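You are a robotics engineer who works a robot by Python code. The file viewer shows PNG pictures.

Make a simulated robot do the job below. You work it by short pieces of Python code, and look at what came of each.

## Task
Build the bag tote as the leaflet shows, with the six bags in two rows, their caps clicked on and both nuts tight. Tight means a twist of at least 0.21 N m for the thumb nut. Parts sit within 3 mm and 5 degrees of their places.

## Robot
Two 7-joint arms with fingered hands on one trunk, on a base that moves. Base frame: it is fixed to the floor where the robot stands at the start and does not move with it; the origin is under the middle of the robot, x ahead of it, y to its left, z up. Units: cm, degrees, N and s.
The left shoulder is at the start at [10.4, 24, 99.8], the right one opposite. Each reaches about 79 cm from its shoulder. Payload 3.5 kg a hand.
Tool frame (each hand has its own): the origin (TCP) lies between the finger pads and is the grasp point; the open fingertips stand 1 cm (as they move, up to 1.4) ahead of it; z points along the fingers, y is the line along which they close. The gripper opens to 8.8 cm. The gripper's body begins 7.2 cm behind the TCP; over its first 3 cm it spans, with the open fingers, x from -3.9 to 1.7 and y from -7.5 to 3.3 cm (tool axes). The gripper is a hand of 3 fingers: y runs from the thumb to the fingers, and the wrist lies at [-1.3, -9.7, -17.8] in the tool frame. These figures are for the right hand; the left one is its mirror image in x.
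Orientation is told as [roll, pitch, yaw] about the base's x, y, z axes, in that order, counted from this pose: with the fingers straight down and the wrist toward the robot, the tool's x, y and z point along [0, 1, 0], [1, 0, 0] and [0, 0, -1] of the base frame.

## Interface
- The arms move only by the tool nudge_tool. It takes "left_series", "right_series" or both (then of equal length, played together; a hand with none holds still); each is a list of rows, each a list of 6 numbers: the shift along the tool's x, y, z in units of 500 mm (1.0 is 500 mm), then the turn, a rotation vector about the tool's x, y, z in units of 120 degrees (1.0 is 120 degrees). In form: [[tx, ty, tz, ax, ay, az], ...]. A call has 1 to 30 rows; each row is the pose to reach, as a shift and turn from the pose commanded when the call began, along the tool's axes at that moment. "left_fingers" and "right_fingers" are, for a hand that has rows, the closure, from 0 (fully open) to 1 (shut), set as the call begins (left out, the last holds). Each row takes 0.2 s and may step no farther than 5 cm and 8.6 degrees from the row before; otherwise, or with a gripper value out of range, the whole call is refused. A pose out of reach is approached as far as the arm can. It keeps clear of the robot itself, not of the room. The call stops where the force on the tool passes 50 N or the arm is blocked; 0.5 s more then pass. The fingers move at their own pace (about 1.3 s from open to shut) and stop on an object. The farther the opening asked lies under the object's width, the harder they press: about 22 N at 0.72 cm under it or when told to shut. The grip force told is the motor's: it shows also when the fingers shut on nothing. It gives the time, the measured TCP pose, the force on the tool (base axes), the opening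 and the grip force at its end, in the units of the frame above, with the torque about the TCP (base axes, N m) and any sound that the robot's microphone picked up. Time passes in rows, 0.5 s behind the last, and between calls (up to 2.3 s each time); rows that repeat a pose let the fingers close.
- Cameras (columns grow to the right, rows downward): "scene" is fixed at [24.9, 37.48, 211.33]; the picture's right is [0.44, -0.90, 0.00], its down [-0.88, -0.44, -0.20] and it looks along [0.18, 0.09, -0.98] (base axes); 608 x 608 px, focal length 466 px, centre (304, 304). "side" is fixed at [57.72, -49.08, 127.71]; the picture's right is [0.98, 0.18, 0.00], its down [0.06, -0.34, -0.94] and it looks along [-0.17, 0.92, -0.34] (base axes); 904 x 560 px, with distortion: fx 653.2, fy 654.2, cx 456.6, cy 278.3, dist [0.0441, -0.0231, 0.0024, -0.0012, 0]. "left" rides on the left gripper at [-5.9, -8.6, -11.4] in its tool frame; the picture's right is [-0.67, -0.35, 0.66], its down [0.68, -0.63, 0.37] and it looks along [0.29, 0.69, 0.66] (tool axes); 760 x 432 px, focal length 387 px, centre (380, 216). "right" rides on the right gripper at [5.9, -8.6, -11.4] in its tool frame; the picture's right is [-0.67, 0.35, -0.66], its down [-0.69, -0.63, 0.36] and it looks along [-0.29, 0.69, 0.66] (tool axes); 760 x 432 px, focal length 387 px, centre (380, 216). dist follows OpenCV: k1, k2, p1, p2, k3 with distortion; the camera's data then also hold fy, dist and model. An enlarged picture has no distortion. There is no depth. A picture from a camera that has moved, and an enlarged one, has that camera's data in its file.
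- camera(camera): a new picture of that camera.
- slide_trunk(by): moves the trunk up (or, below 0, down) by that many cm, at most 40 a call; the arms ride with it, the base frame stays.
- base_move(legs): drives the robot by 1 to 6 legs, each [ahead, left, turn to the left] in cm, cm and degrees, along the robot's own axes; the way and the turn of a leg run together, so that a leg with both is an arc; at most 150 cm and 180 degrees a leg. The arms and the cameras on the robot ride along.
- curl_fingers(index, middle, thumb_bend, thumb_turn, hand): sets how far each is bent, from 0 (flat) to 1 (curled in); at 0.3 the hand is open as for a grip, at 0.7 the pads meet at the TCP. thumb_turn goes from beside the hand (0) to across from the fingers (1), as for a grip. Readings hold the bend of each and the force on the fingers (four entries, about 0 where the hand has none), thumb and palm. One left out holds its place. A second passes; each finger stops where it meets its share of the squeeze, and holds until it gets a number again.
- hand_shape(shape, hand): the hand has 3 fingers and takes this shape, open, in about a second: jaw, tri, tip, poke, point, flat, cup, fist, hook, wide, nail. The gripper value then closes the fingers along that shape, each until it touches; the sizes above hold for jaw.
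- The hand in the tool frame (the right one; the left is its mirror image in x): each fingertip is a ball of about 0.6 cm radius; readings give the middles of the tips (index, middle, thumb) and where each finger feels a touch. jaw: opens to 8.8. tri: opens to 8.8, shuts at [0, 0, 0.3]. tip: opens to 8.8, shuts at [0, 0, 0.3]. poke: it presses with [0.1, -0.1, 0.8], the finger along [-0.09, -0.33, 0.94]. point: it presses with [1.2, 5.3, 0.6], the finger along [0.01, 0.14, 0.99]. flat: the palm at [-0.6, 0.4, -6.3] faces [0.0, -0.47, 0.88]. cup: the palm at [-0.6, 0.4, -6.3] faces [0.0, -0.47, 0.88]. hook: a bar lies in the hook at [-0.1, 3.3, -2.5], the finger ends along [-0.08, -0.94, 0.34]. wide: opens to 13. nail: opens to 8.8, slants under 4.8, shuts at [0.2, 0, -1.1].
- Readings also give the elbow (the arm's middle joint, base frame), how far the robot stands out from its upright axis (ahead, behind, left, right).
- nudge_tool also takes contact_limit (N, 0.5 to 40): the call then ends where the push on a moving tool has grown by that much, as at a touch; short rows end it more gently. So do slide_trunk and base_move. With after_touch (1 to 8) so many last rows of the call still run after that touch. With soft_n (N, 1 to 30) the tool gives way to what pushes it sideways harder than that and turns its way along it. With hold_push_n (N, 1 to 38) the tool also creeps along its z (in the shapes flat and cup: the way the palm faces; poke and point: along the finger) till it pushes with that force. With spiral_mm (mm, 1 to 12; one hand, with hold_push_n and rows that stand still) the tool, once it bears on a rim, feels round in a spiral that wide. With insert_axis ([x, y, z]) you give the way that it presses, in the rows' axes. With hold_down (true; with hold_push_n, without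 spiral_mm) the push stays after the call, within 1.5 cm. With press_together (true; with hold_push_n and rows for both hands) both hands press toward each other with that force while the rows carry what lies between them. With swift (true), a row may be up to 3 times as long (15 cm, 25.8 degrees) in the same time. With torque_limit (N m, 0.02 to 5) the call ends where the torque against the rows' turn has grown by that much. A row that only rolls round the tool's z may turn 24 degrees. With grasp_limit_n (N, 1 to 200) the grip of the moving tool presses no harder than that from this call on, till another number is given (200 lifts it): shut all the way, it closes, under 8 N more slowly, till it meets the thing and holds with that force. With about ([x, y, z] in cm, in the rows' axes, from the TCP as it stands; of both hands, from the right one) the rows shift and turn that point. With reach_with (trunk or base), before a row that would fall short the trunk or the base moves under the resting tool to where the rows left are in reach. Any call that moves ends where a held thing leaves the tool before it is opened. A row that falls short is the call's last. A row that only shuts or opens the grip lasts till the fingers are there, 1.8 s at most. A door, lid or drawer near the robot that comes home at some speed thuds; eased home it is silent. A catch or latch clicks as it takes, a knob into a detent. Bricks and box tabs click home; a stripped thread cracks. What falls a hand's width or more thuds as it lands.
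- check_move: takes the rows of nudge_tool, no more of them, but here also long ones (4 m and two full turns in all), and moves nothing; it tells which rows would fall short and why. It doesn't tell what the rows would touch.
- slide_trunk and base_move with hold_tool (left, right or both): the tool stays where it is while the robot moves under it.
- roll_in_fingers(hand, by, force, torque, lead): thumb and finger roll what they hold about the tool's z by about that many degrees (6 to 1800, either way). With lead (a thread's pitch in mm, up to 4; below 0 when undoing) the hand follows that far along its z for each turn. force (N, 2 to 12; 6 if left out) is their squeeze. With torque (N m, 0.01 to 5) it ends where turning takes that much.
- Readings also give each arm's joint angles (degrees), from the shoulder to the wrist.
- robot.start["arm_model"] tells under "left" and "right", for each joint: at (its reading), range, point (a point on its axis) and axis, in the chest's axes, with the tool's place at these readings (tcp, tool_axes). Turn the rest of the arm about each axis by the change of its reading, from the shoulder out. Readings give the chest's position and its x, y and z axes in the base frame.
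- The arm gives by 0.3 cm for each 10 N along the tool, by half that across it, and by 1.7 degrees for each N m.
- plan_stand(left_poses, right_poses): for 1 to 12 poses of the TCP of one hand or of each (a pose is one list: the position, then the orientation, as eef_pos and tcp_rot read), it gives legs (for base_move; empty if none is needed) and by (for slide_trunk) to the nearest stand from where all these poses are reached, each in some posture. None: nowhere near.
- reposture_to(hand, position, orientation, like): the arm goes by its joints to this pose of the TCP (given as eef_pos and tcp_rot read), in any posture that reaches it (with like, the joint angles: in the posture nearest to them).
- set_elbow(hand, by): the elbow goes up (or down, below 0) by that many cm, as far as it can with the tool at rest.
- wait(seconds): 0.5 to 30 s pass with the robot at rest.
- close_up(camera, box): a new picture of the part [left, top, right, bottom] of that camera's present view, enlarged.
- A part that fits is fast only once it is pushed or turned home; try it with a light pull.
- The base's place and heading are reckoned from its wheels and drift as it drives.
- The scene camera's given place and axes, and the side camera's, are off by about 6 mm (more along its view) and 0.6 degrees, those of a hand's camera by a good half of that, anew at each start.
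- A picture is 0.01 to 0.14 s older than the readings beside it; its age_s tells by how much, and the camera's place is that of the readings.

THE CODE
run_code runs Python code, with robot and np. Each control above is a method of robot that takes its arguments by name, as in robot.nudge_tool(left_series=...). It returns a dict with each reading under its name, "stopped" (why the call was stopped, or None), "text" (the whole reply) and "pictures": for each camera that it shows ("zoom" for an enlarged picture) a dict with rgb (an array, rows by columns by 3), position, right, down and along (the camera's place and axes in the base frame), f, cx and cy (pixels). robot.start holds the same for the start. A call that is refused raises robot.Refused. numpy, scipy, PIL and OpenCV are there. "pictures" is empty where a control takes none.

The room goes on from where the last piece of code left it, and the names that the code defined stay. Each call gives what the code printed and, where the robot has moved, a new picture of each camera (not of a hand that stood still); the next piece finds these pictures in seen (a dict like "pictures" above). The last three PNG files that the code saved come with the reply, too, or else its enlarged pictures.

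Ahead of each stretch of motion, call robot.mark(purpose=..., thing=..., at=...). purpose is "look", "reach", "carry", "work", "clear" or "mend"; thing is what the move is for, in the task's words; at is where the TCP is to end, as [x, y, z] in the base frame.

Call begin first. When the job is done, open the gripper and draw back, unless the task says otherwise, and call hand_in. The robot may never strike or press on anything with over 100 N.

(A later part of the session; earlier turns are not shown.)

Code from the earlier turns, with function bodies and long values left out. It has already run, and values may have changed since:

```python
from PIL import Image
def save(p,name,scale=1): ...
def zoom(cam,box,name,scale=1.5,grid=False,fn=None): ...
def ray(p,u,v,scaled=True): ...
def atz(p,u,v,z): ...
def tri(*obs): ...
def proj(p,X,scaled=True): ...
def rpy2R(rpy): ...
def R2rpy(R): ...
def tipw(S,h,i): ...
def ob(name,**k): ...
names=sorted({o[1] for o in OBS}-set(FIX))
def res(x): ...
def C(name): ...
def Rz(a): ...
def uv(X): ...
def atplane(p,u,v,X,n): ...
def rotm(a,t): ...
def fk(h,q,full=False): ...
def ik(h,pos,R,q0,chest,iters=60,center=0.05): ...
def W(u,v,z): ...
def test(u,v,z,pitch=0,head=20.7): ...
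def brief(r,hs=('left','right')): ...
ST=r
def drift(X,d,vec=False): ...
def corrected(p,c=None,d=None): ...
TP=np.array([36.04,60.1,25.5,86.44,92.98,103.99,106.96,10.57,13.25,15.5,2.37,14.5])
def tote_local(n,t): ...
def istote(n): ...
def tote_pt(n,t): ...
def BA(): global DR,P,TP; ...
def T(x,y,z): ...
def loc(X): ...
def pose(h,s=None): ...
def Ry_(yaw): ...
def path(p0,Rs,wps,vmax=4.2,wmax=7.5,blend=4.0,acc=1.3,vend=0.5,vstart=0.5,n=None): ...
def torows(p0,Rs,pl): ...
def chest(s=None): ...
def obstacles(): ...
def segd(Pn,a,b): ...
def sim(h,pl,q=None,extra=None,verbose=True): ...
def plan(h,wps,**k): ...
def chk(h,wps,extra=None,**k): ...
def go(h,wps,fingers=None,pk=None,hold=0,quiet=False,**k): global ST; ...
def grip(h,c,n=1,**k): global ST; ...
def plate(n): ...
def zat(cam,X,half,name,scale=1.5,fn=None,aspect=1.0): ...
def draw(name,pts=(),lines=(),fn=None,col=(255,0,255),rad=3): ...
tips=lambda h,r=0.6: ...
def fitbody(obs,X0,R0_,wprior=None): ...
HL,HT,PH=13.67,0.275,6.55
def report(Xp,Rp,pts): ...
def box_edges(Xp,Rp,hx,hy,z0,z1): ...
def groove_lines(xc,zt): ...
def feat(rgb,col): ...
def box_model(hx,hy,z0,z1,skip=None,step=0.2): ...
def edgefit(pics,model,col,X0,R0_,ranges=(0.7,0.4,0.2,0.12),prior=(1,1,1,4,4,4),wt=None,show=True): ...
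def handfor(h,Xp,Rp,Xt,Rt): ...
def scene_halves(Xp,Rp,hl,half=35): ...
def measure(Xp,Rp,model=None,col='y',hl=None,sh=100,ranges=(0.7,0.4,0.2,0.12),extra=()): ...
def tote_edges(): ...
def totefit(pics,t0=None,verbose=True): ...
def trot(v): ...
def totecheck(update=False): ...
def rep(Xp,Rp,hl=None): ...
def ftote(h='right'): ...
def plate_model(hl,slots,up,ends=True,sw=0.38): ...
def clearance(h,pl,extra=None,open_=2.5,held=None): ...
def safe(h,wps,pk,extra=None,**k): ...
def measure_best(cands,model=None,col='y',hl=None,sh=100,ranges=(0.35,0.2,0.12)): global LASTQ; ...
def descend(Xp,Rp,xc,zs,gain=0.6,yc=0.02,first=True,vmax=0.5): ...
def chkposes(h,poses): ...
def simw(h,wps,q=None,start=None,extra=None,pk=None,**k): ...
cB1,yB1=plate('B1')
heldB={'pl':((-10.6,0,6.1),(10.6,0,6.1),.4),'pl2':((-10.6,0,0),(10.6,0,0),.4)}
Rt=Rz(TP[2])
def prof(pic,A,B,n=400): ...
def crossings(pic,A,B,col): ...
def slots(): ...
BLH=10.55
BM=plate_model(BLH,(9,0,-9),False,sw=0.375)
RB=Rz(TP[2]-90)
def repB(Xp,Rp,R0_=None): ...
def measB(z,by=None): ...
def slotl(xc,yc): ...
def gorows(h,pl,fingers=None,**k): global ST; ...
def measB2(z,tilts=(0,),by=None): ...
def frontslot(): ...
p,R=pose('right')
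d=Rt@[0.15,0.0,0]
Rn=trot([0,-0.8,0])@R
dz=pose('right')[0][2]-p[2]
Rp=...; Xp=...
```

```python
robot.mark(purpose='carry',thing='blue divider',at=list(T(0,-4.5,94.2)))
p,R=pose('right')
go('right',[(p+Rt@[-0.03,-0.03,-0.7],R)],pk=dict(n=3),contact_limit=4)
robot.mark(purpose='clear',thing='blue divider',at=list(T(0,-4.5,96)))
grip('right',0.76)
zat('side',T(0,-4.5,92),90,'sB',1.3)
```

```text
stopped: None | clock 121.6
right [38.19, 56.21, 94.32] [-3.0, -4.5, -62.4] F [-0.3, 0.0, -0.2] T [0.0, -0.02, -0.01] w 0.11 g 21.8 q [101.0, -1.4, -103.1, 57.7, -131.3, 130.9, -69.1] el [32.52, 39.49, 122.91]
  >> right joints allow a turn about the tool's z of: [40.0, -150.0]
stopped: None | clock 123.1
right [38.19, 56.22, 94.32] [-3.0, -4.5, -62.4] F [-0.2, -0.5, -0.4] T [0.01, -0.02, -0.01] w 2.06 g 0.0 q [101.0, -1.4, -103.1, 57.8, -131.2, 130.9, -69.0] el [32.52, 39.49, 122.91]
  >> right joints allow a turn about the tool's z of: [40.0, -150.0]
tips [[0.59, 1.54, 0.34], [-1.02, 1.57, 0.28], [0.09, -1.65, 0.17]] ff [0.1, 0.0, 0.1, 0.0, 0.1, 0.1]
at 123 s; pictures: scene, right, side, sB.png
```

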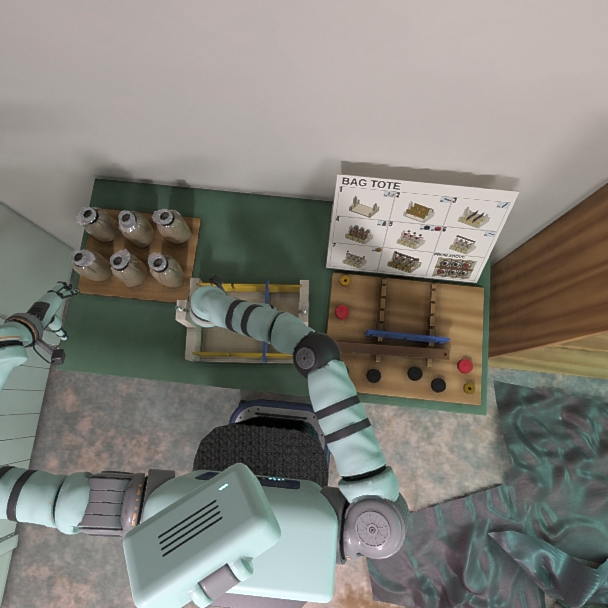

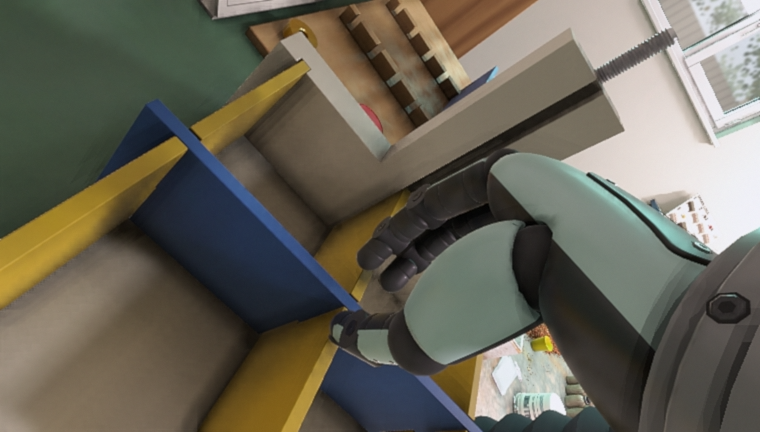

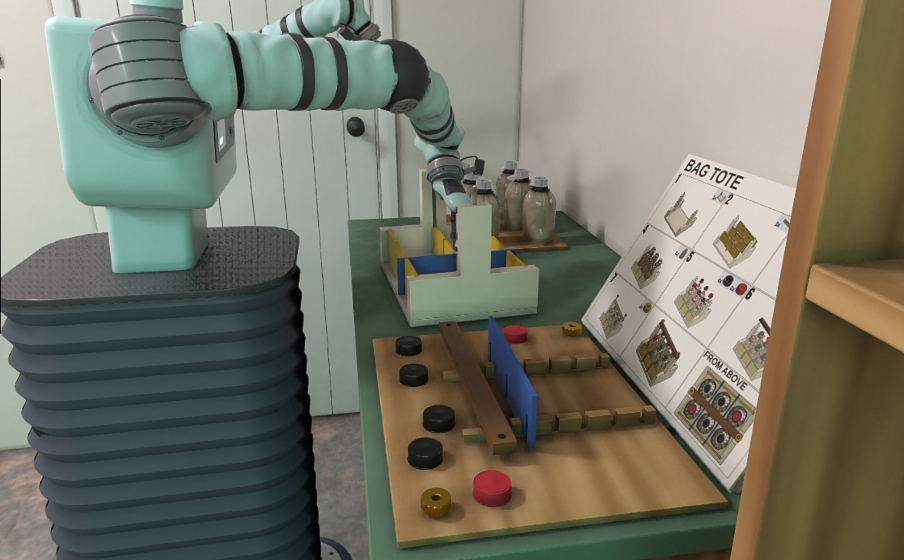

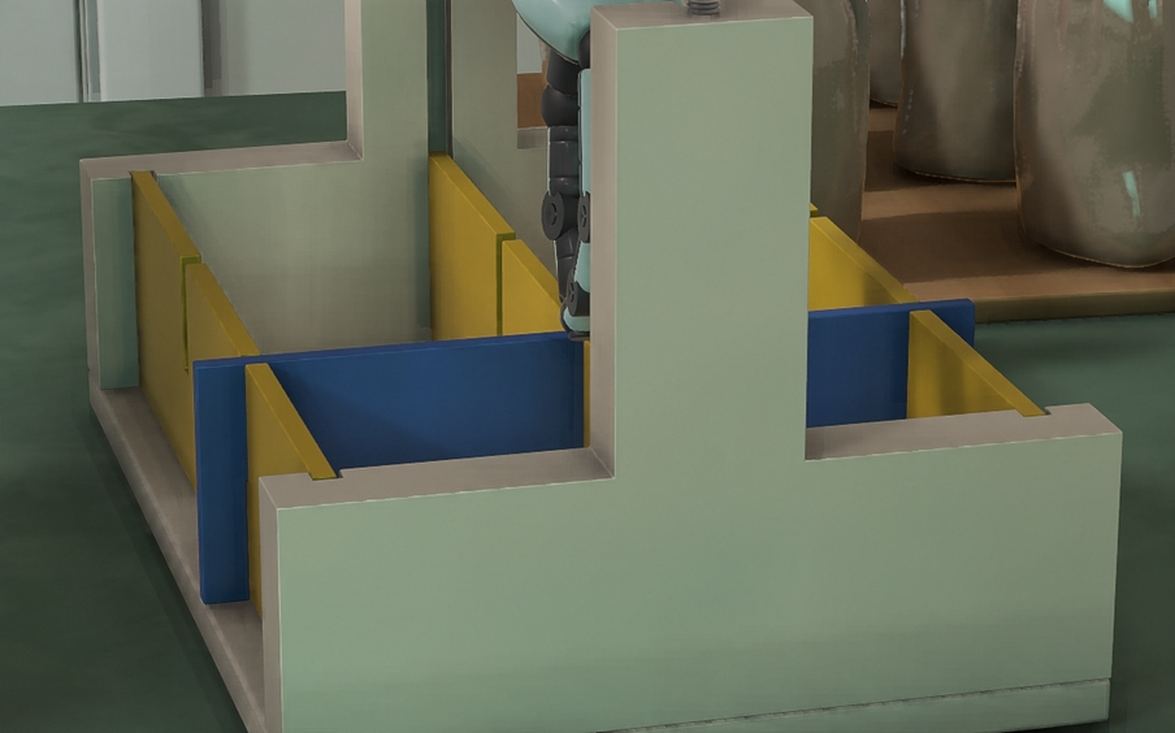

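```python
p,R=pose('right'); ty=TP[2]
up=np.r_[p[:2],114]
pl=path(p,R,[(up,R)]); q_up=sim('right',pl)
pre=cB1+[0,0,16]
sols=[]
for q0 in ([70,85,-95,120,45,-45,85],[50,80,-70,120,60,-50,70],[90,80,-110,120,30,-45,95],[30,70,-45,120,80,-60,60]):
    q,e,m,pts=ik('right',pre,Ry_(yB1),q0,chest(),center=0.03); print(q.round(0),round(e,2),round(m),uv(pts[3]).round(0)); sols.append(q)
def jointpath(h,qa,qb,n=24):
    cp,cR=chest(); O=obstacles(); out=[]; worst=99
    for t in np.linspace(0,1,n+1):
        pp,RR,pts,_=fk(h,qa+(qb-qa)*t,True); out.append((cp+cR@pp,cR@RR))
    print(np.array([uv(a) for a,b in out[::3]]).round(0).tolist()); clearance(h,out); return out
for q in sols[:2]:
    jointpath('right',q_up,q)
    w3=[(cB1-[0,0,.4],None)]
    w4=[(cB1+[0,0,10],None),(T(3,-26,116),Ry_(ty+40)),(T(0,4.5,116),Ry_(ty+90)),(T(0,4.5,94.2),trot([4,0,0])@Ry_(ty+90))]
    q2,e=simw('right',w3,q,(pre,Ry_(yB1))); q2,e=simw('right',w4,q2,e,held=heldB,open_=0)
```

```text
sim q [ 132.    6. -115.   61. -103.  134.  -84.] margin 22 err 0.0 elbow uv [ 40.  26. 139.] {}
[ 82. 102. -79. 128.  88. -63.  73.] 0.0 16 [ 24. -17. 132.]
[ 64. 101. -58. 128.  90. -67.  73.] 0.0 16 [ 24. -17. 130.]
[ 90. 102. -87. 128.  87. -62.  73.] 0.0 16 [ 24. -16. 132.]
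[ 42.  96. -32. 127.  92. -75.  73.] 0.0 17 [ 24. -18. 127.]
[[56.0, 39.0, 114.0], [55.0, 40.0, 111.0], [55.0, 43.0, 112.0], [58.0, 44.0, 116.0], [63.0, 40.0, 120.0], [68.0, 32.0, 121.0], [69.0, 21.0, 119.0], [65.0, 10.0, 113.0], [55.0, 2.0, 109.0]]
hand clearance {}
sim q [ 58.  89. -81. 122.  50. -51.  90.] margin 16 err 0.0 elbow uv [ 28. -17. 124.] {}
hand clearance {}
sim q [ 68.  17. -62.  79. 102. -66. -13.] margin 16 err 0.0 elbow uv [ 45.  11. 111.] {('fore', 'postR'): np.float64(0.1)}
hand clearance {('pl', 'postR'): 2.5}
[[56.0, 39.0, 114.0], [54.0, 41.0, 110.0], [54.0, 45.0, 111.0], [57.0, 46.0, 116.0], [63.0, 41.0, 121.0], [69.0, 32.0, 122.0], [70.0, 20.0, 118.0], [65.0, 10.0, 113.0], [55.0, 2.0, 109.0]]
hand clearance {}
sim q [ 45.  87. -65. 122.  54. -55.  85.] margin 16 err 0.0 elbow uv [ 27. -17. 122.] {}
hand clearance {}
sim q [ 66.  16. -58.  79. 100. -70. -12.] margin 16 err 0.0 elbow uv [ 44.  12. 110.] {('fore', 'postR'): np.float64(-0.0)}
hand clearance {('pl', 'postR'): 2.5}
at 123 s; pictures: none, as the robot has not moved
```

```python
def armclear(h,qs,extra=None):
    cp,cR=chest(); O=obstacles(); O.update(extra or {}); sx=1 if h=='right' else -1; worst={}; out=[]
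    for q in qs:
        pp,RR,pts,_=fk(h,q,True); p=cp+cR@pp; R=cR@RR; pts=(cR@pts.T).T+cp; out.append((p,R))
        tw=lambda x,y,z: p+R@np.array([sx*x,y,z])
        caps={'upper':(pts[1],pts[3],6),'fore':(pts[3],pts[5],5),'wrist':(pts[5],tw(-1.3,-6,-13),4.3),'cam':(tw(5.9,-8.6,-11.4),tw(6.3,-9.8,-12.6),2.3),'palm':(tw(-1,-5,-11),tw(-.5,1.5,-6.5),2.6),'fing':(tw(0,0,-5),tw(0,0,0),3.5)}
        for cn,(a,b,rad) in caps.items():
            for on,Pn in O.items(): worst[cn,on]=min(worst.get((cn,on),99),segd(Pn,a,b)-rad)
    print({k:round(float(v),1) for k,v in worst.items() if v<8}); print(np.array([uv(a) for a,b in out[::4]]).round(0).tolist())
mid=T(0,-9,119)
wps=[(np.r_[p[:2],111],R),(mid,Ry_(ty-70))]; pk=dict(blend=5)
pl,rows=plan('right',wps,**pk); q_mid=sim('right',pl); clearance('right',pl)
pre=cB1+[0,0,19]
qb,e,m,pts=ik('right',pre,Ry_(yB1),[95,95,-95,125,85,-62,73],chest(),center=0.0); print(qb.round(0),e,m,uv(pts[3]))
armclear('right',[q_mid+(qb-q_mid)*t for t in np.linspace(0,1,33)])
```

```text
sim q [ 137.   25. -107.   85. -107.  120.  -84.] margin 22 err 0.0 elbow uv [ 39.  18. 144.] {}
hand clearance {}
[100. 103. -93. 127.  94. -65.  71.] 1.0229619597228747e-14 16.749186686574276 [ 22.99 -16.26 133.18]
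{}
[[56.0, 35.0, 119.0], [54.0, 37.0, 117.0], [53.0, 40.0, 118.0], [55.0, 41.0, 123.0], [61.0, 37.0, 127.0], [66.0, 29.0, 128.0], [68.0, 19.0, 124.0], [64.0, 9.0, 118.0], [55.0, 2.0, 112.0]]
at 123 s; pictures: none, as the robot has not moved
```

```python
g=cB1+Rz(yB1)@[0.08,0.05,-0.42]
robot.mark(purpose='reach',thing='blue divider',at=list(g))
go('right',wps,pk=dict(blend=5,vend=1.5))
ST=robot.reposture_to(hand='right',position=list(map(float,pre)),orientation=[0,0,float(yB1)],like=list(map(float,qb))); brief(ST,('right',))
if not ST['stopped'] and ST['right_joint angles'][5]<0:
    wps=[(g,Ry_(yB1))]; safe('right',wps,dict(vend=0.3)); go('right',wps,pk=dict(vend=0.3))
    p,R=pose('right'); print('off',(g-p)@Rz(yB1))
    zat('side',g+[0,0,1],75,'s4',1.2,fn=False); draw('s4',tips('right'))
```

```text
stopped: None | clock 125.3
right [39.82, 51.96, 119.02] [0.2, -0.2, -44.0] F [0.0, 0.8, -0.2] T [0.03, -0.01, -0.01] w 2.1 g 0.1 q [129.8, 27.6, -96.3, 86.8, -123.2, 133.4, -87.8] el [33.14, 29.26, 142.16]
  >> right joints allow a turn about the tool's z of: [230.0, -120.0]
stopped: None | clock 129.6
right [51.1, 21.79, 111.83] [-0.1, 0.2, 21.3] F [-0.3, 0.0, -0.4] T [-0.01, 0.0, 0.0] w 2.11 g 0.1 q [107.7, 103.5, -100.1, 127.8, 94.2, -65.2, 71.1] el [27.1, -6.97, 133.45]
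9 rows
sim q [ 70.  89. -95. 123.  47. -49.  95.] margin 15 err 0.0 elbow uv [ 29. -16. 126.] {}
hand clearance {}
stopped: None | clock 131.7
right [51.31, 21.59, 92.33] [-0.1, -0.1, 20.8] F [-0.4, -0.9, -0.4] T [-0.01, -0.01, 0.01] w 2.11 g 0.0 q [77.2, 88.8, -104.1, 123.0, 43.8, -47.0, 98.6] el [32.86, -4.43, 127.39]
  >> right joints allow a turn about the tool's z of: [60.0, -20.0]
off [-0.07  0.19  0.05]
at 132 s; pictures: scene, right, side, s4.png
```

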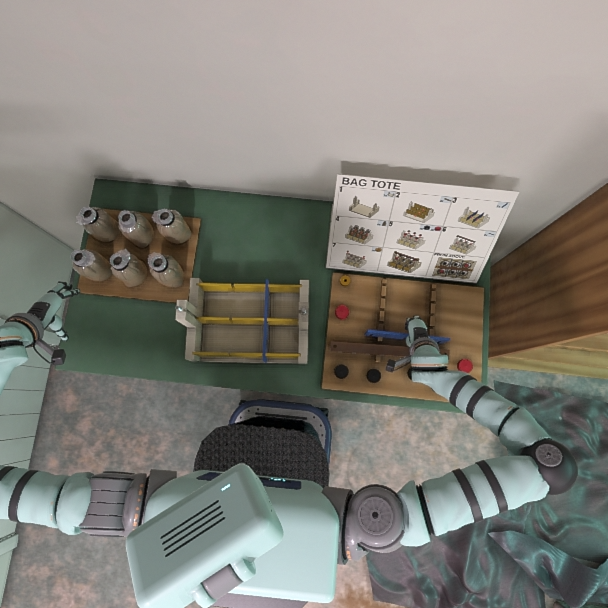

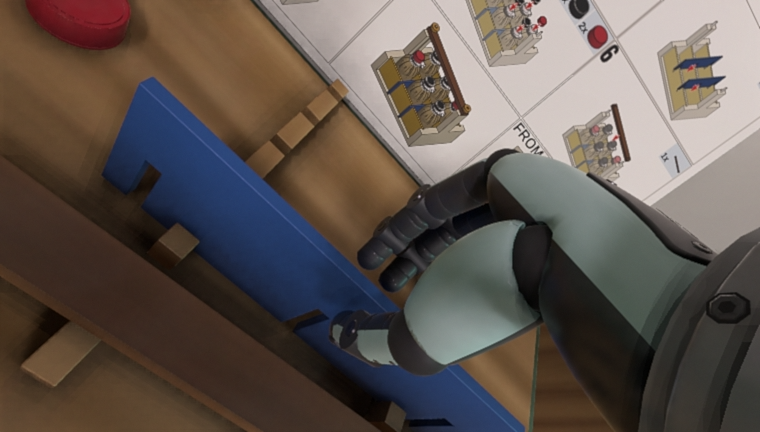

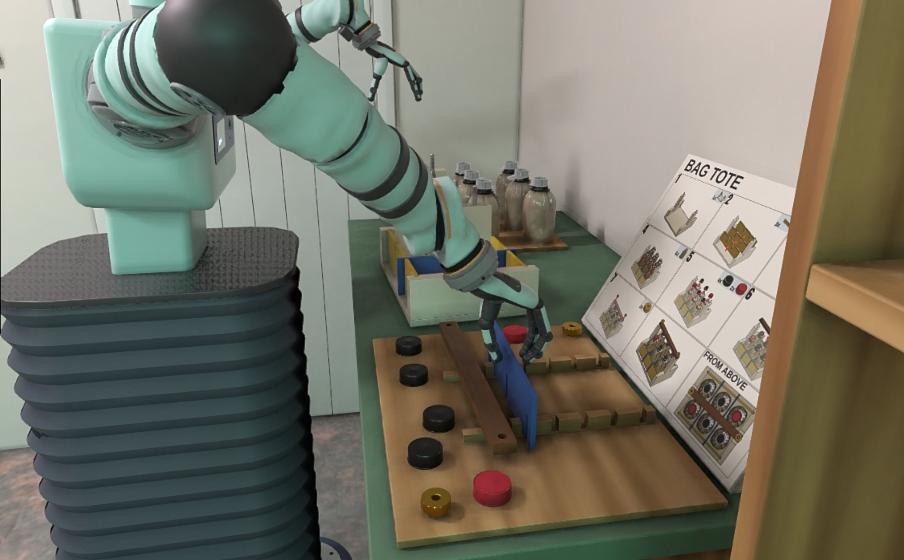

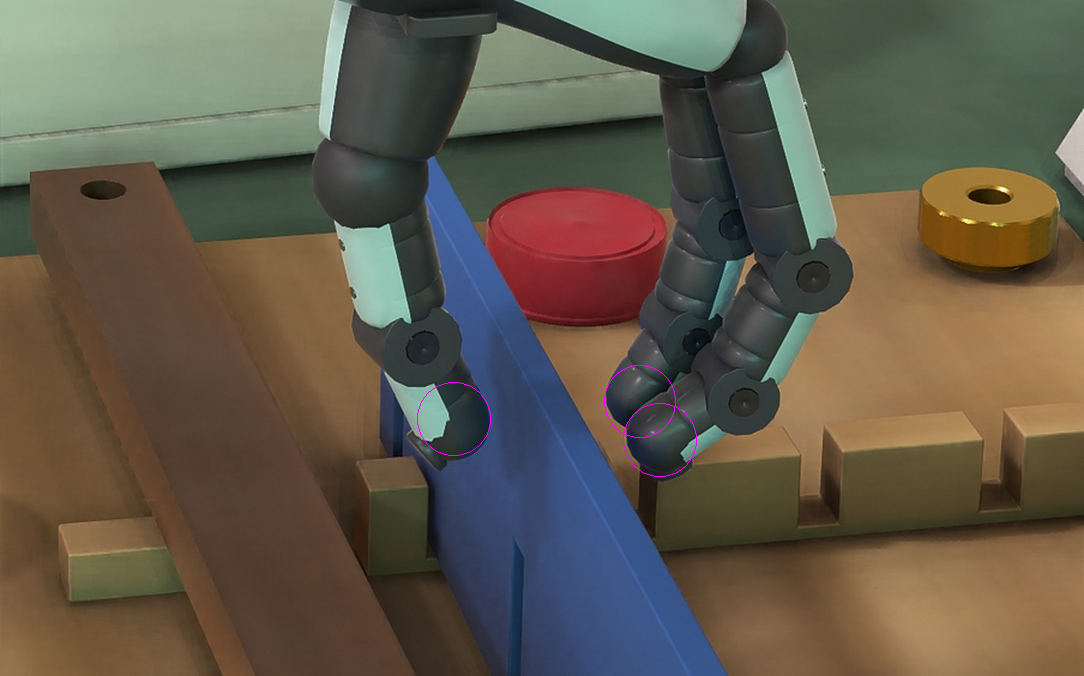

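```python
totecheck(True); Rt=Rz(TP[2]); ty=TP[2]
SL2={}
for xc in(9,0,-9):
    zat('scene',T(xc,4.5,92),25,'cs',fn=False)
    xs=[c[0] for y in(3.2,5.8) for c in crossings('cs',T(xc+.8,y,93.04),T(xc-.1,y,93.04),'y')[:1]]; xt=np.mean(xs)-HT
    ys=[c[1] for c in crossings('cs',T(xt+.17,3.6,93.04),T(xt+.17,5.4,93.04),'y')]; SL2[xc]=(xt,(ys[0]+ys[-1])/2); print(xc,np.round(SL2[xc],3),np.round(ys,2))
p,R=pose('right')
go('right',[(p+0.7*(g-p),R)],fingers=1.0,pk=dict(n=1),hold=4); print(ST['right_fingertips'],ST['right_finger forces'])
assert ST['right_gripper_force']>15
p0,Rg=pose('right'); off=p0[2]-86.25
Rh=trot([4.5,0,0])@Ry_(ty+90-1)
wps=[(p0+[0,0,3.5],Rg),(np.r_[p0[:2],104+off],Ry_(ty+8)),(T(3,-24,110.2+off),Ry_(ty+45)),(T(0,4.5,110.2+off),Rh),(T(0,4.5,101+off),None)]
pk=dict(blend=[1,7,7,4.5],vmax=3.8,vstart=0.3,acc=0.9)
safe('right',wps,pk,held=heldB,open_=0)
print(robot.check_move(right_series=plan('right',wps,**pk)[1])['text'])
Image.new('RGB',(8,8)).save('x.png')
```

```text
tote [36.   60.35 26.11] 71 med 0.021 shift in tote axes [ 0.   -0.01] 0.027
9 [8.97 4.4 ] [4.04 4.76]
0 [-0.05  4.47] [4.1  4.84]
-9 [-9.05  4.55] [4.2 4.9]
stopped: None | clock 133.2
right [51.36, 21.71, 92.39] [-0.1, -0.2, 20.8] F [0.1, -0.3, 0.2] T [0.01, -0.01, -0.03] w 0.23 g 21.8 q [77.3, 88.8, -104.0, 123.3, 44.0, -47.5, 98.9] el [33.31, -4.19, 127.14]
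  >> right joints allow a turn about the tool's z of: [60.0, -20.0]
[[0.65, 0.49, 0.27], [-0.85, 0.58, 0.27], [0.17, -0.67, 0.13]] [13.2, 6.9, 0.0, 0.0, 19.7, 0.0]
25 rows
sim q [ 85.  24. -63.  85. 116. -70.  -2.] margin 17 err 0.0 elbow uv [ 47.  10. 120.] {}
hand clearance {('pl', 'postR'): 2.9}
every row is in reach
right fingertips at the last pose, as now bent (base frame): [[32.9, 64.6, 107.0], [34.2, 65.3, 107.0], [33.9, 63.7, 107.0]]
at 133 s; pictures: scene, right, side, x.png
```

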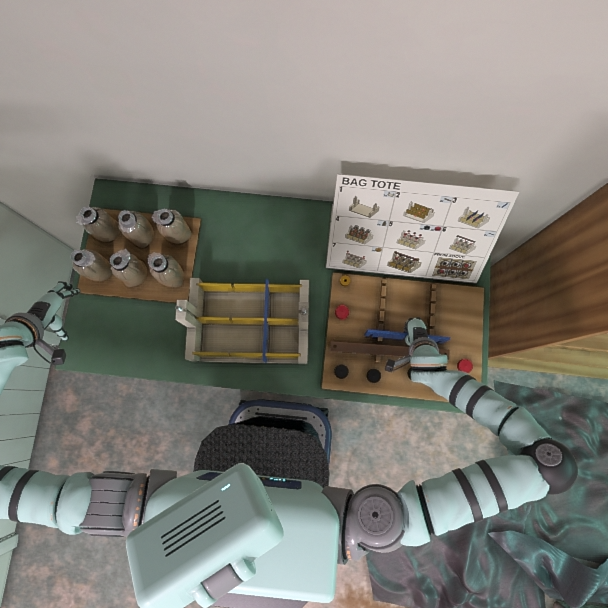

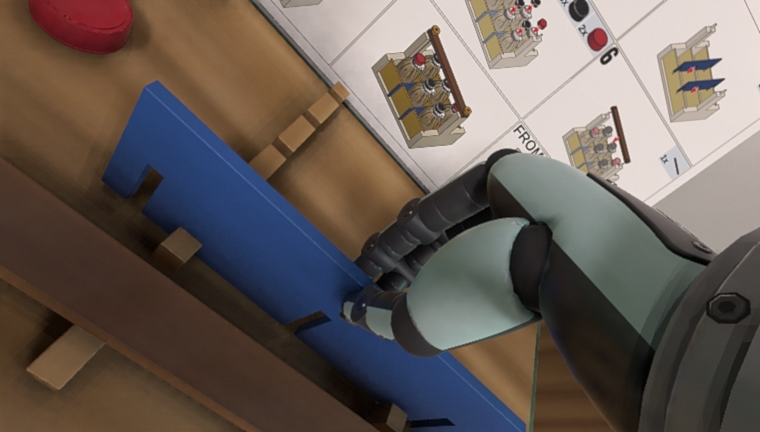

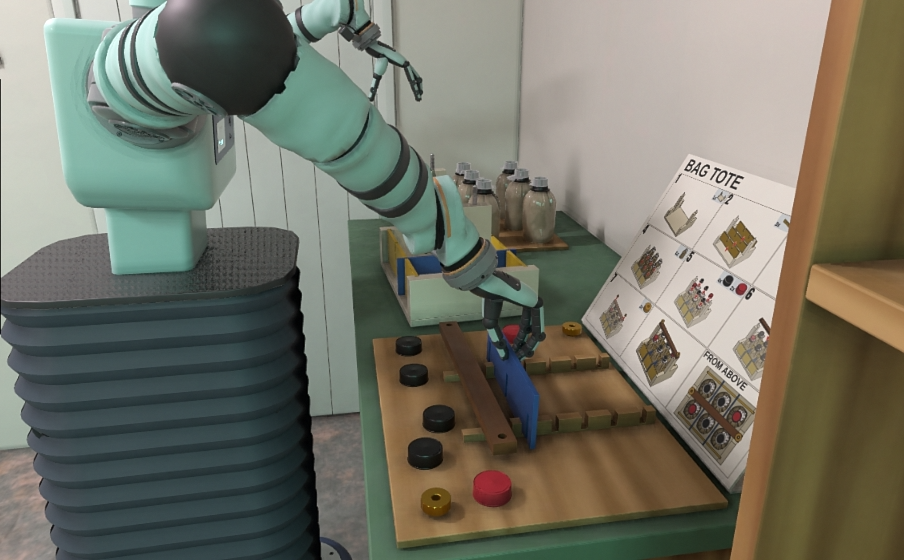

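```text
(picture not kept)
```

```python
robot.mark(purpose='carry',thing='blue divider',at=list(T(0,4.5,94.2)))
go('right',wps,pk=pk); print('elbow',uv(np.array(ST['right_elbow'])))
BX,BY,BYAW=-0.04,4.473,-0.48; RB=Rz(TP[2]-90); RtB=trot([0,0,BYAW])@RB
Xp,Rp=measure_best([(T(0,4.5,101),trot([a,0,0])@RB) for a in(0,-3,3)],model=BM,col='b',hl=BLH,sh=90,ranges=(0.8,0.4,0.2,0.12)); repB(Xp,Rp)
for n in('cA','sA'): draw(n,[],box_edges(Xp,Rp,HT,BLH,0,PH))
b=handfor('right',Xp,Rp,T(BX,BY,88.1),RtB); pl,rows=plan('right',[b],vmax=1.5); sim('right',pl)
```

```text
stopped: None | clock 139.3
right [33.68, 64.31, 107.33] [0.1, -4.7, 115.1] F [0.5, 0.0, 0.4] T [0.0, 0.03, -0.01] w 0.19 g 21.8 q [97.2, 29.7, -79.9, 87.4, 126.5, -52.2, -10.3] el [40.8, 25.97, 126.96]
  >> right joints allow a turn about the tool's z of: [30.0, -80.0]
elbow [ 47.35   9.87 126.96]
best 396 [('cA', 101, 0.009), ('cB', 124, 0.005), ('sA', 282, 0.012)]
rot [-0.96  2.33  6.09] bottom back [  8.52   5.41 100.89] front [ -9.37   3.51 101.64] | web back [  8.65   5.47 104.19] front [ -9.24   3.57 104.94] hand [ -0.34   4.57 107.33]
sim q [ 79.  24. -80.  86.  97. -44.  -2.] margin 40 err 0.0 elbow uv [ 47.  10. 116.] {('fore', 'postR'): np.float64(1.4)}
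at 139 s; pictures: scene, right, side, cA.png, sA.png
```

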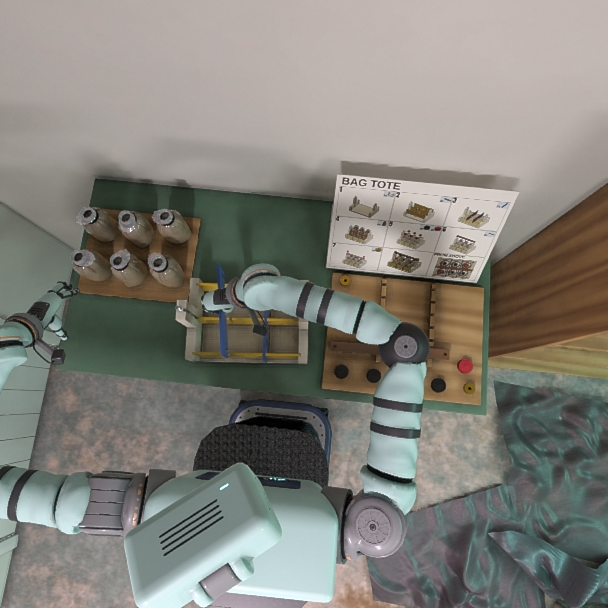

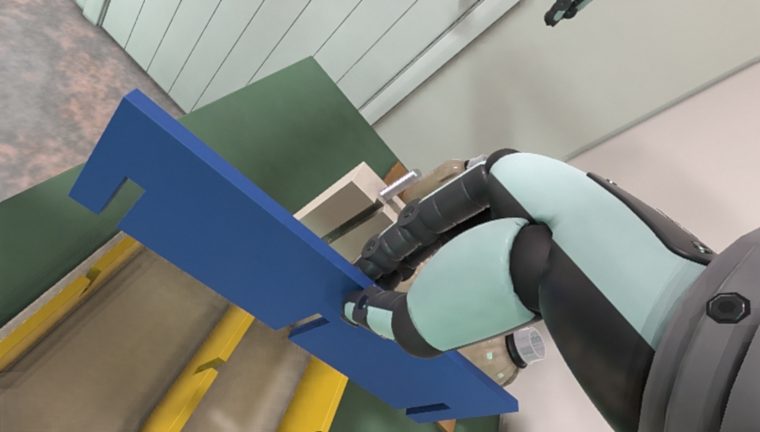

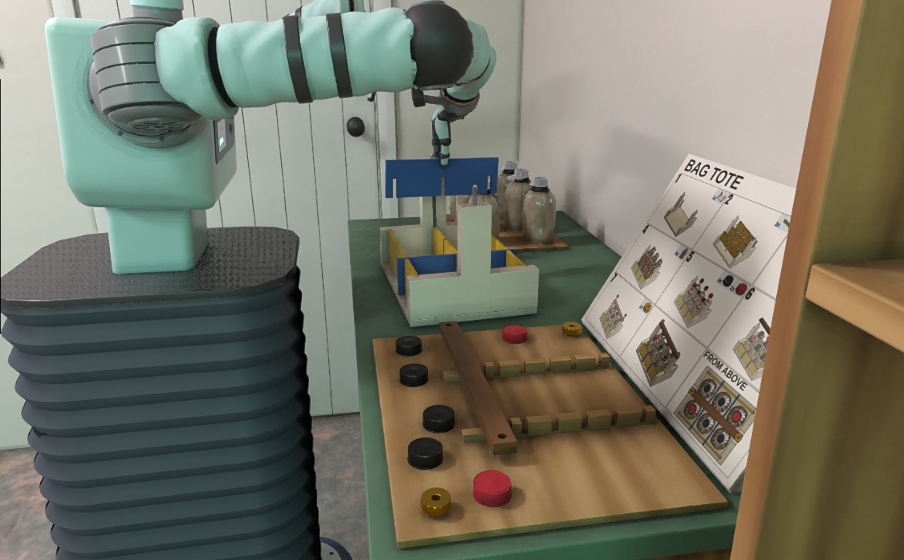

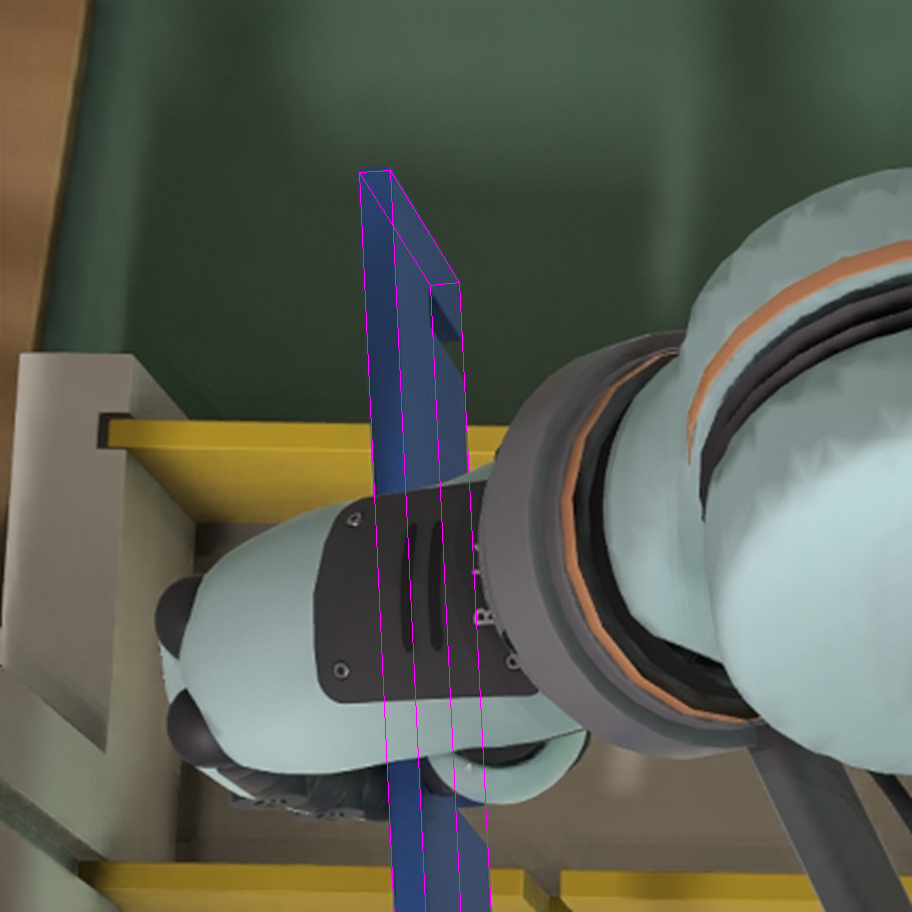

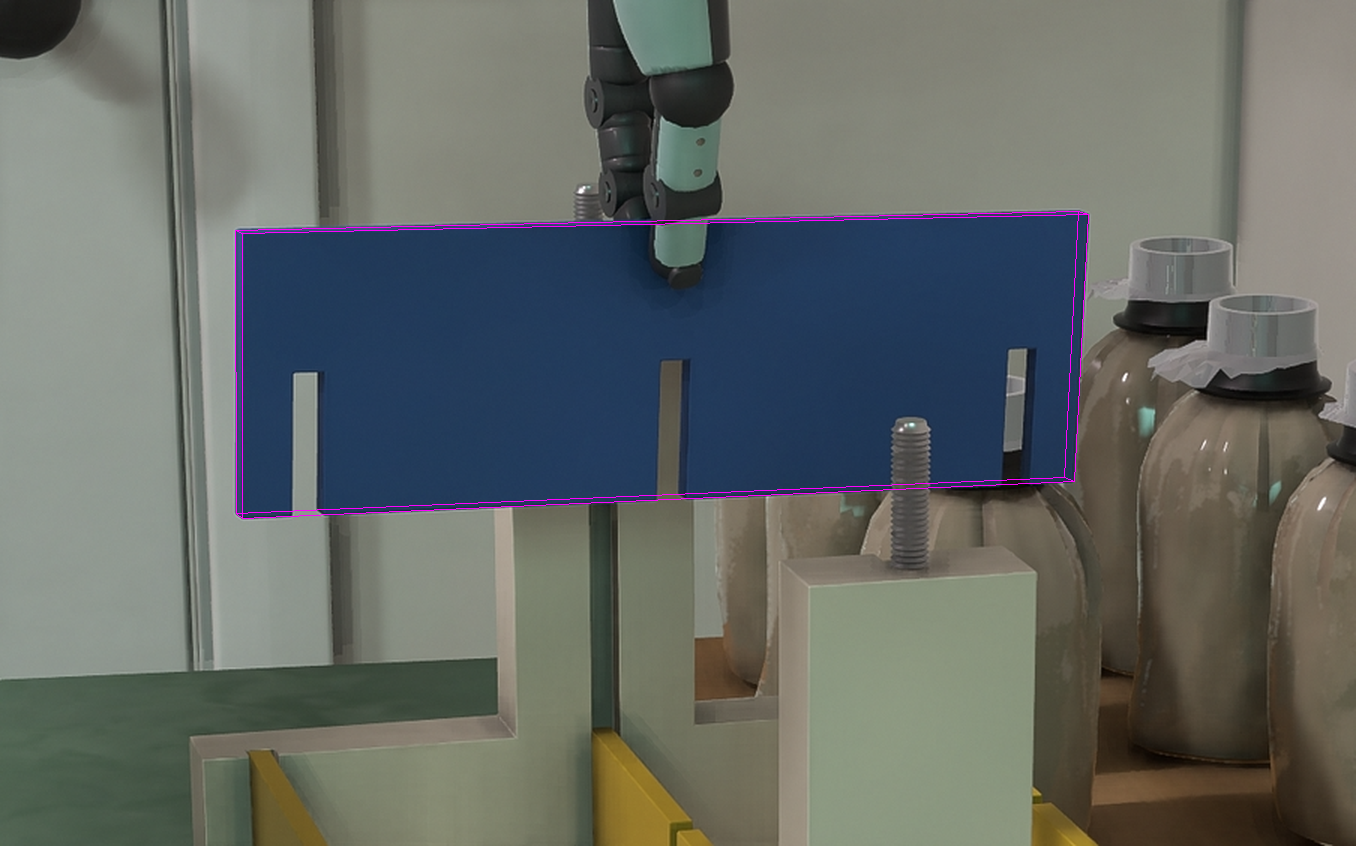

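```python
import inspect
print(pose('right'))
print(Xp,Rp, BX,BY,BYAW, HT,BLH,PH)
```

```text
(array([ 33.68,  64.31, 107.33]), array([[-0.91, -0.42, -0.04],
       [-0.42,  0.9 ,  0.07],
       [ 0.  ,  0.08, -1.  ]]))
[ 33.66  64.17 101.27] [[ 0.53  0.85  0.03]
 [-0.85  0.53  0.03]
 [ 0.01 -0.04  1.  ]] -0.04 4.473 -0.48 0.275 10.55 6.55
at 139 s; pictures: none, as the robot has not moved
```

```python
from PIL import Image
for c in ['scene','side','right']:
    r=robot.camera(camera=c)
    Image.fromarray(r['pictures'][c]['rgb']).save(f'v_{c}.png')
print(r['text'])
```

```text
taken
at 139 s; pictures: v_scene.png, v_side.png, v_right.png
```

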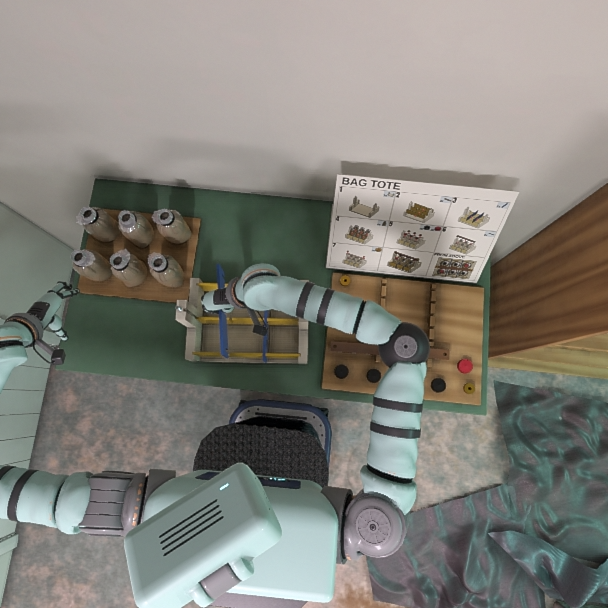

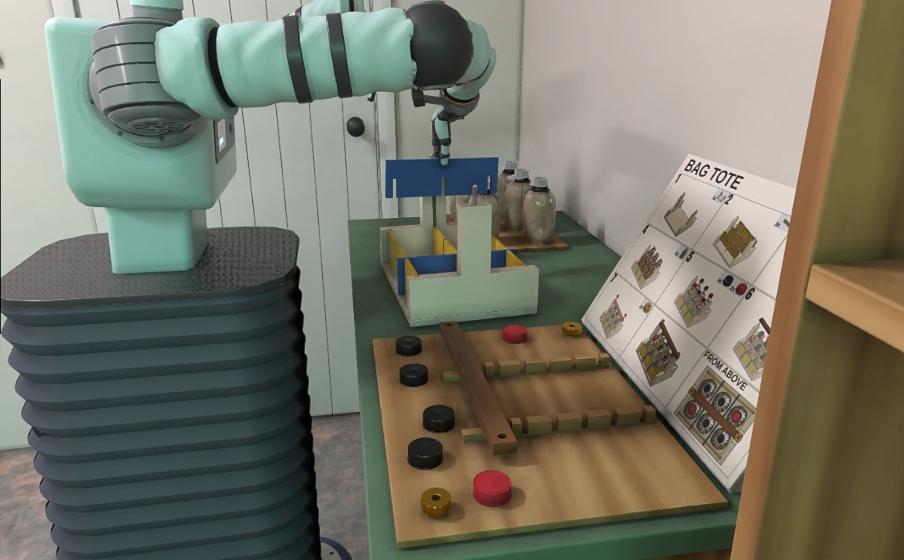

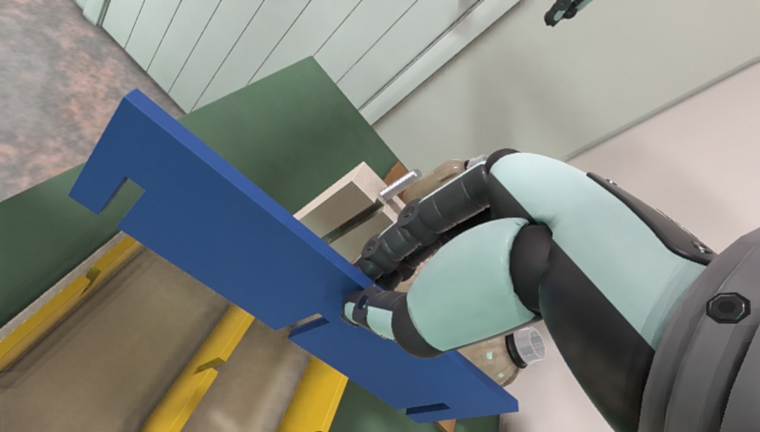

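```python
repB(Xp,Rp)
for zb in [94.2,90.1,88.2]:
    pt,Rn=handfor('right',Xp,Rp,T(BX,BY,zb),RtB)
    print(zb,pt,R2rpy(Rn))
    safe('right',[(pt,Rn)],dict(vmax=2.5,wmax=3,vend=0.3))
print(ST['right_joint angles'],ST['right_elbow'],loc(ST['right_elbow']))
print(ST['text'])
```

```text
rot [-0.96  2.33  6.09] bottom back [  8.52   5.41 100.89] front [ -9.37   3.51 101.64] | web back [  8.65   5.47 104.19] front [ -9.24   3.57 104.94] hand [ -0.34   4.57 107.33]
94.2 [ 33.85  64.3  100.26] [ -2.17  -5.82 108.73]
5 rows
sim q [ 89.  28. -82.  90. 104. -43.   1.] margin 41 err 0.0 elbow uv [ 47.   9. 122.] {}
hand clearance {}
90.1 [33.85 64.3  96.16] [ -2.17  -5.82 108.73]
7 rows
sim q [ 83.  26. -82.  88.  99. -42.  -1.] margin 40 err 0.0 elbow uv [ 47.  10. 119.] {('fore', 'postR'): np.float64(3.0)}
hand clearance {}
88.2 [33.85 64.3  94.26] [ -2.17  -5.82 108.73]
8 rows
sim q [ 80.  24. -82.  87.  98. -42.  -2.] margin 40 err 0.0 elbow uv [ 47.  10. 117.] {('fore', 'postR'): np.float64(1.5)}
hand clearance {}
[97.2, 29.7, -79.9, 87.4, 126.5, -52.2, -10.3] [40.8, 25.97, 126.96] [-10.82 -32.99 126.96]
clock: 139.3
left_eef_pos: [17.86, 89.62, 115.74]
left_tcp_rot: [-0.1, 0.1, 21.7]
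left_ft_force: [-0.2, -0.4, -0.4]
left_ft_torque: [-0.02, 0.0, -0.02]
left_width: 8.77
left_gripper_force: 0.0
left_shape: jaw
left_bend: [0.3, 0.3, 0.3, 0.97]
left_finger forces: [0.0, 0.0, 0.0, 0.0, 0.1, 0.0]
left_fingertips: [[-0.46, 4.83, 0.19], [0.86, 4.99, 0.41], [0.03, -5.0, 0.1]]
left_joint angles: [-10.0, 87.7, 39.2, 122.6, 113.5, -96.2, 58.4]
left_elbow: [-18.37, 88.94, 122.22]
right_eef_pos: [33.68, 64.31, 107.33]
right_tcp_rot: [0.1, -4.7, 115.1]
right_ft_force: [0.5, 0.0, 0.4]
right_ft_torque: [0.0, 0.03, -0.01]
right_width: 0.19
right_gripper_force: 21.8
right_shape: jaw
right_bend: [0.71, 0.7, 0.68, 1.0]
right_finger forces: [12.0, 9.2, 0.0, 0.1, 21.1, 0.1]
right_fingertips: [[0.6, 0.36, 0.24], [-0.63, 0.61, 0.32], [-0.07, -0.71, 0.21]]
right_touch: [[0.54, 0.16, 0.31], [-0.61, 0.27, 0.36], [0.01, -0.38, 0.17]]
right_joint angles: [97.2, 29.7, -79.9, 87.4, 126.5, -52.2, -10.3]
right_elbow: [40.8, 25.97, 126.96]
right joints allow a turn about the tool's z of: [30.0, -80.0]
trunk travel left (down, up): [-29.5, 15.9]
robot x, y, heading: [-1.01, 36.82, 21.5]
stands out: [49.9, 24.6, 60.8, 31.8]
chest position: [-2.1, 36.91, 122.06]
chest axes: [[0.928, 0.366, -0.0704], [-0.367, 0.9302, -0.0017], [0.0649, 0.0274, 0.9975]]
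at 139 s; pictures: none, as the robot has not moved
```

```python
pt,Rn=handfor('right',Xp,Rp,T(BX,BY,94.2),RtB)
p0,R0=pose('right')
robot.mark(purpose='carry',thing='blue divider',at=[float(x) for x in pt])
mid=pt+[0,0,2.2]
go('right',[(mid,Rn),(pt,Rn)],pk=dict(vmax=2.5,wmax=3,vend=0.3,blend=1.5))
Xp,Rp=measB2(94.2,tilts=(-1,0,1))
draw('sA',lines=box_edges(Xp,Rp,HT,BLH,0,PH),fn='sA')
```

```text
Traceback (most recent call last):
  File "code85", line 6, in <module>
    go('right',[(mid,Rn),(pt,Rn)],pk=dict(vmax=2.5,wmax=3,vend=0.3,blend=1.5))
    ~~^^^^^^^^^^^^^^^^^^^^^^^^^^^^^^^^^^^^^^^^^^^^^^^^^^^^^^^^^^^^^^^^^^^^^^^^
  File "code17", line 60, in go
    ST=robot.nudge_tool(**a,**k)
Refused: the rows must be a list of 1 to 30 entries
at 139 s; pictures: none, as the robot has not moved
```

```python
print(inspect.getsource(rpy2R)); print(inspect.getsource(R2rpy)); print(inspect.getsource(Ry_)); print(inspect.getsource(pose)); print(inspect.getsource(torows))
print(R0)
import types
used=set()
for k,v in list(globals().items()):
    if isinstance(v,types.FunctionType):
        def names(co):
            s=set(co.co_names)
            for c in co.co_consts:
                if isinstance(c,types.CodeType): s|=names(c)
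            return s
        used|=names(v.__code__)
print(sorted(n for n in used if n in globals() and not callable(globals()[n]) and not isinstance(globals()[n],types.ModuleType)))
```

```text
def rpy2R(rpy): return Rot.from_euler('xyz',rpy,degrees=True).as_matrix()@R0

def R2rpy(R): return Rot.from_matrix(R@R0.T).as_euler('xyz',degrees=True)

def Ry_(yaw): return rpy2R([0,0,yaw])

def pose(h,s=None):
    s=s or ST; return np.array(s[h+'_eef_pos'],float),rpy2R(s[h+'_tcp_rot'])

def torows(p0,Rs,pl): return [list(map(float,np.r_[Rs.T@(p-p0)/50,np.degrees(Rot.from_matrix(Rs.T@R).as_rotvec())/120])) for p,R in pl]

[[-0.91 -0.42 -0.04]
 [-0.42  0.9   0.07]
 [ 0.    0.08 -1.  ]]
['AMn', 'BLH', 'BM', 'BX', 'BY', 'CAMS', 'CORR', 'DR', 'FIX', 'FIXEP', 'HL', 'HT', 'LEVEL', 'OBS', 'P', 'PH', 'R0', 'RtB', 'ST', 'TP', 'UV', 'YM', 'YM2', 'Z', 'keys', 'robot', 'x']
at 139 s; pictures: none, as the robot has not moved
```

```python
R0=np.array([[0,1,0],[1,0,0],[0,0,-1.]])
print(pose('right'))
pt,Rn=handfor('right',Xp,Rp,T(BX,BY,94.2),RtB)
print(pt,R2rpy(Rn))
assert np.allclose(R2rpy(Rn),[-2.17,-5.82,108.73],atol=0.05)
robot.mark(purpose='carry',thing='blue divider',at=[float(v) for v in pt])
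go('right',[(pt+[0,0,2.2],Rn),(pt,Rn)],pk=dict(vmax=2.5,wmax=3,vend=0.3,blend=1.5))
Xp,Rp=measB2(94.2,tilts=(-1,0,1))
draw('sA',lines=box_edges(Xp,Rp,HT,BLH,0,PH),fn='sA')
```

```text
(array([ 33.68,  64.31, 107.33]), array([[-0.91, -0.42, -0.04],
       [-0.42,  0.9 ,  0.07],
       [ 0.  ,  0.08, -1.  ]]))
[ 33.85  64.3  100.26] [ -2.17  -5.82 108.73]
stopped: None | clock 141.0
right [33.97, 64.34, 100.12] [-2.2, -5.6, 109.2] F [0.3, -0.2, -0.8] T [-0.02, -0.01, 0.03] w 0.12 g 22.2 q [94.4, 28.9, -88.4, 91.2, 108.7, -37.3, -1.9] el [41.09, 25.87, 124.39]
  >> right joints allow a turn about the tool's z of: [0.0, -90.0]
best 273 [('cA', 81, 0.017), ('cB', 104, 0.008), ('sA', 254, 0.015)]
rot [-0.22 -1.5  -8.17] bottom back [ 9.03  3.17 94.4 ] front [-8.78  5.73 93.92] | web back [ 8.95  3.19 97.7 ] front [-8.86  5.75 97.22] hand [ -0.07   4.47 100.12]
[ 0.18 -0.31 -0.8 ] grip [ -0.02   4.49 100.06]
at 141 s; pictures: scene, right, side, sA.png
```

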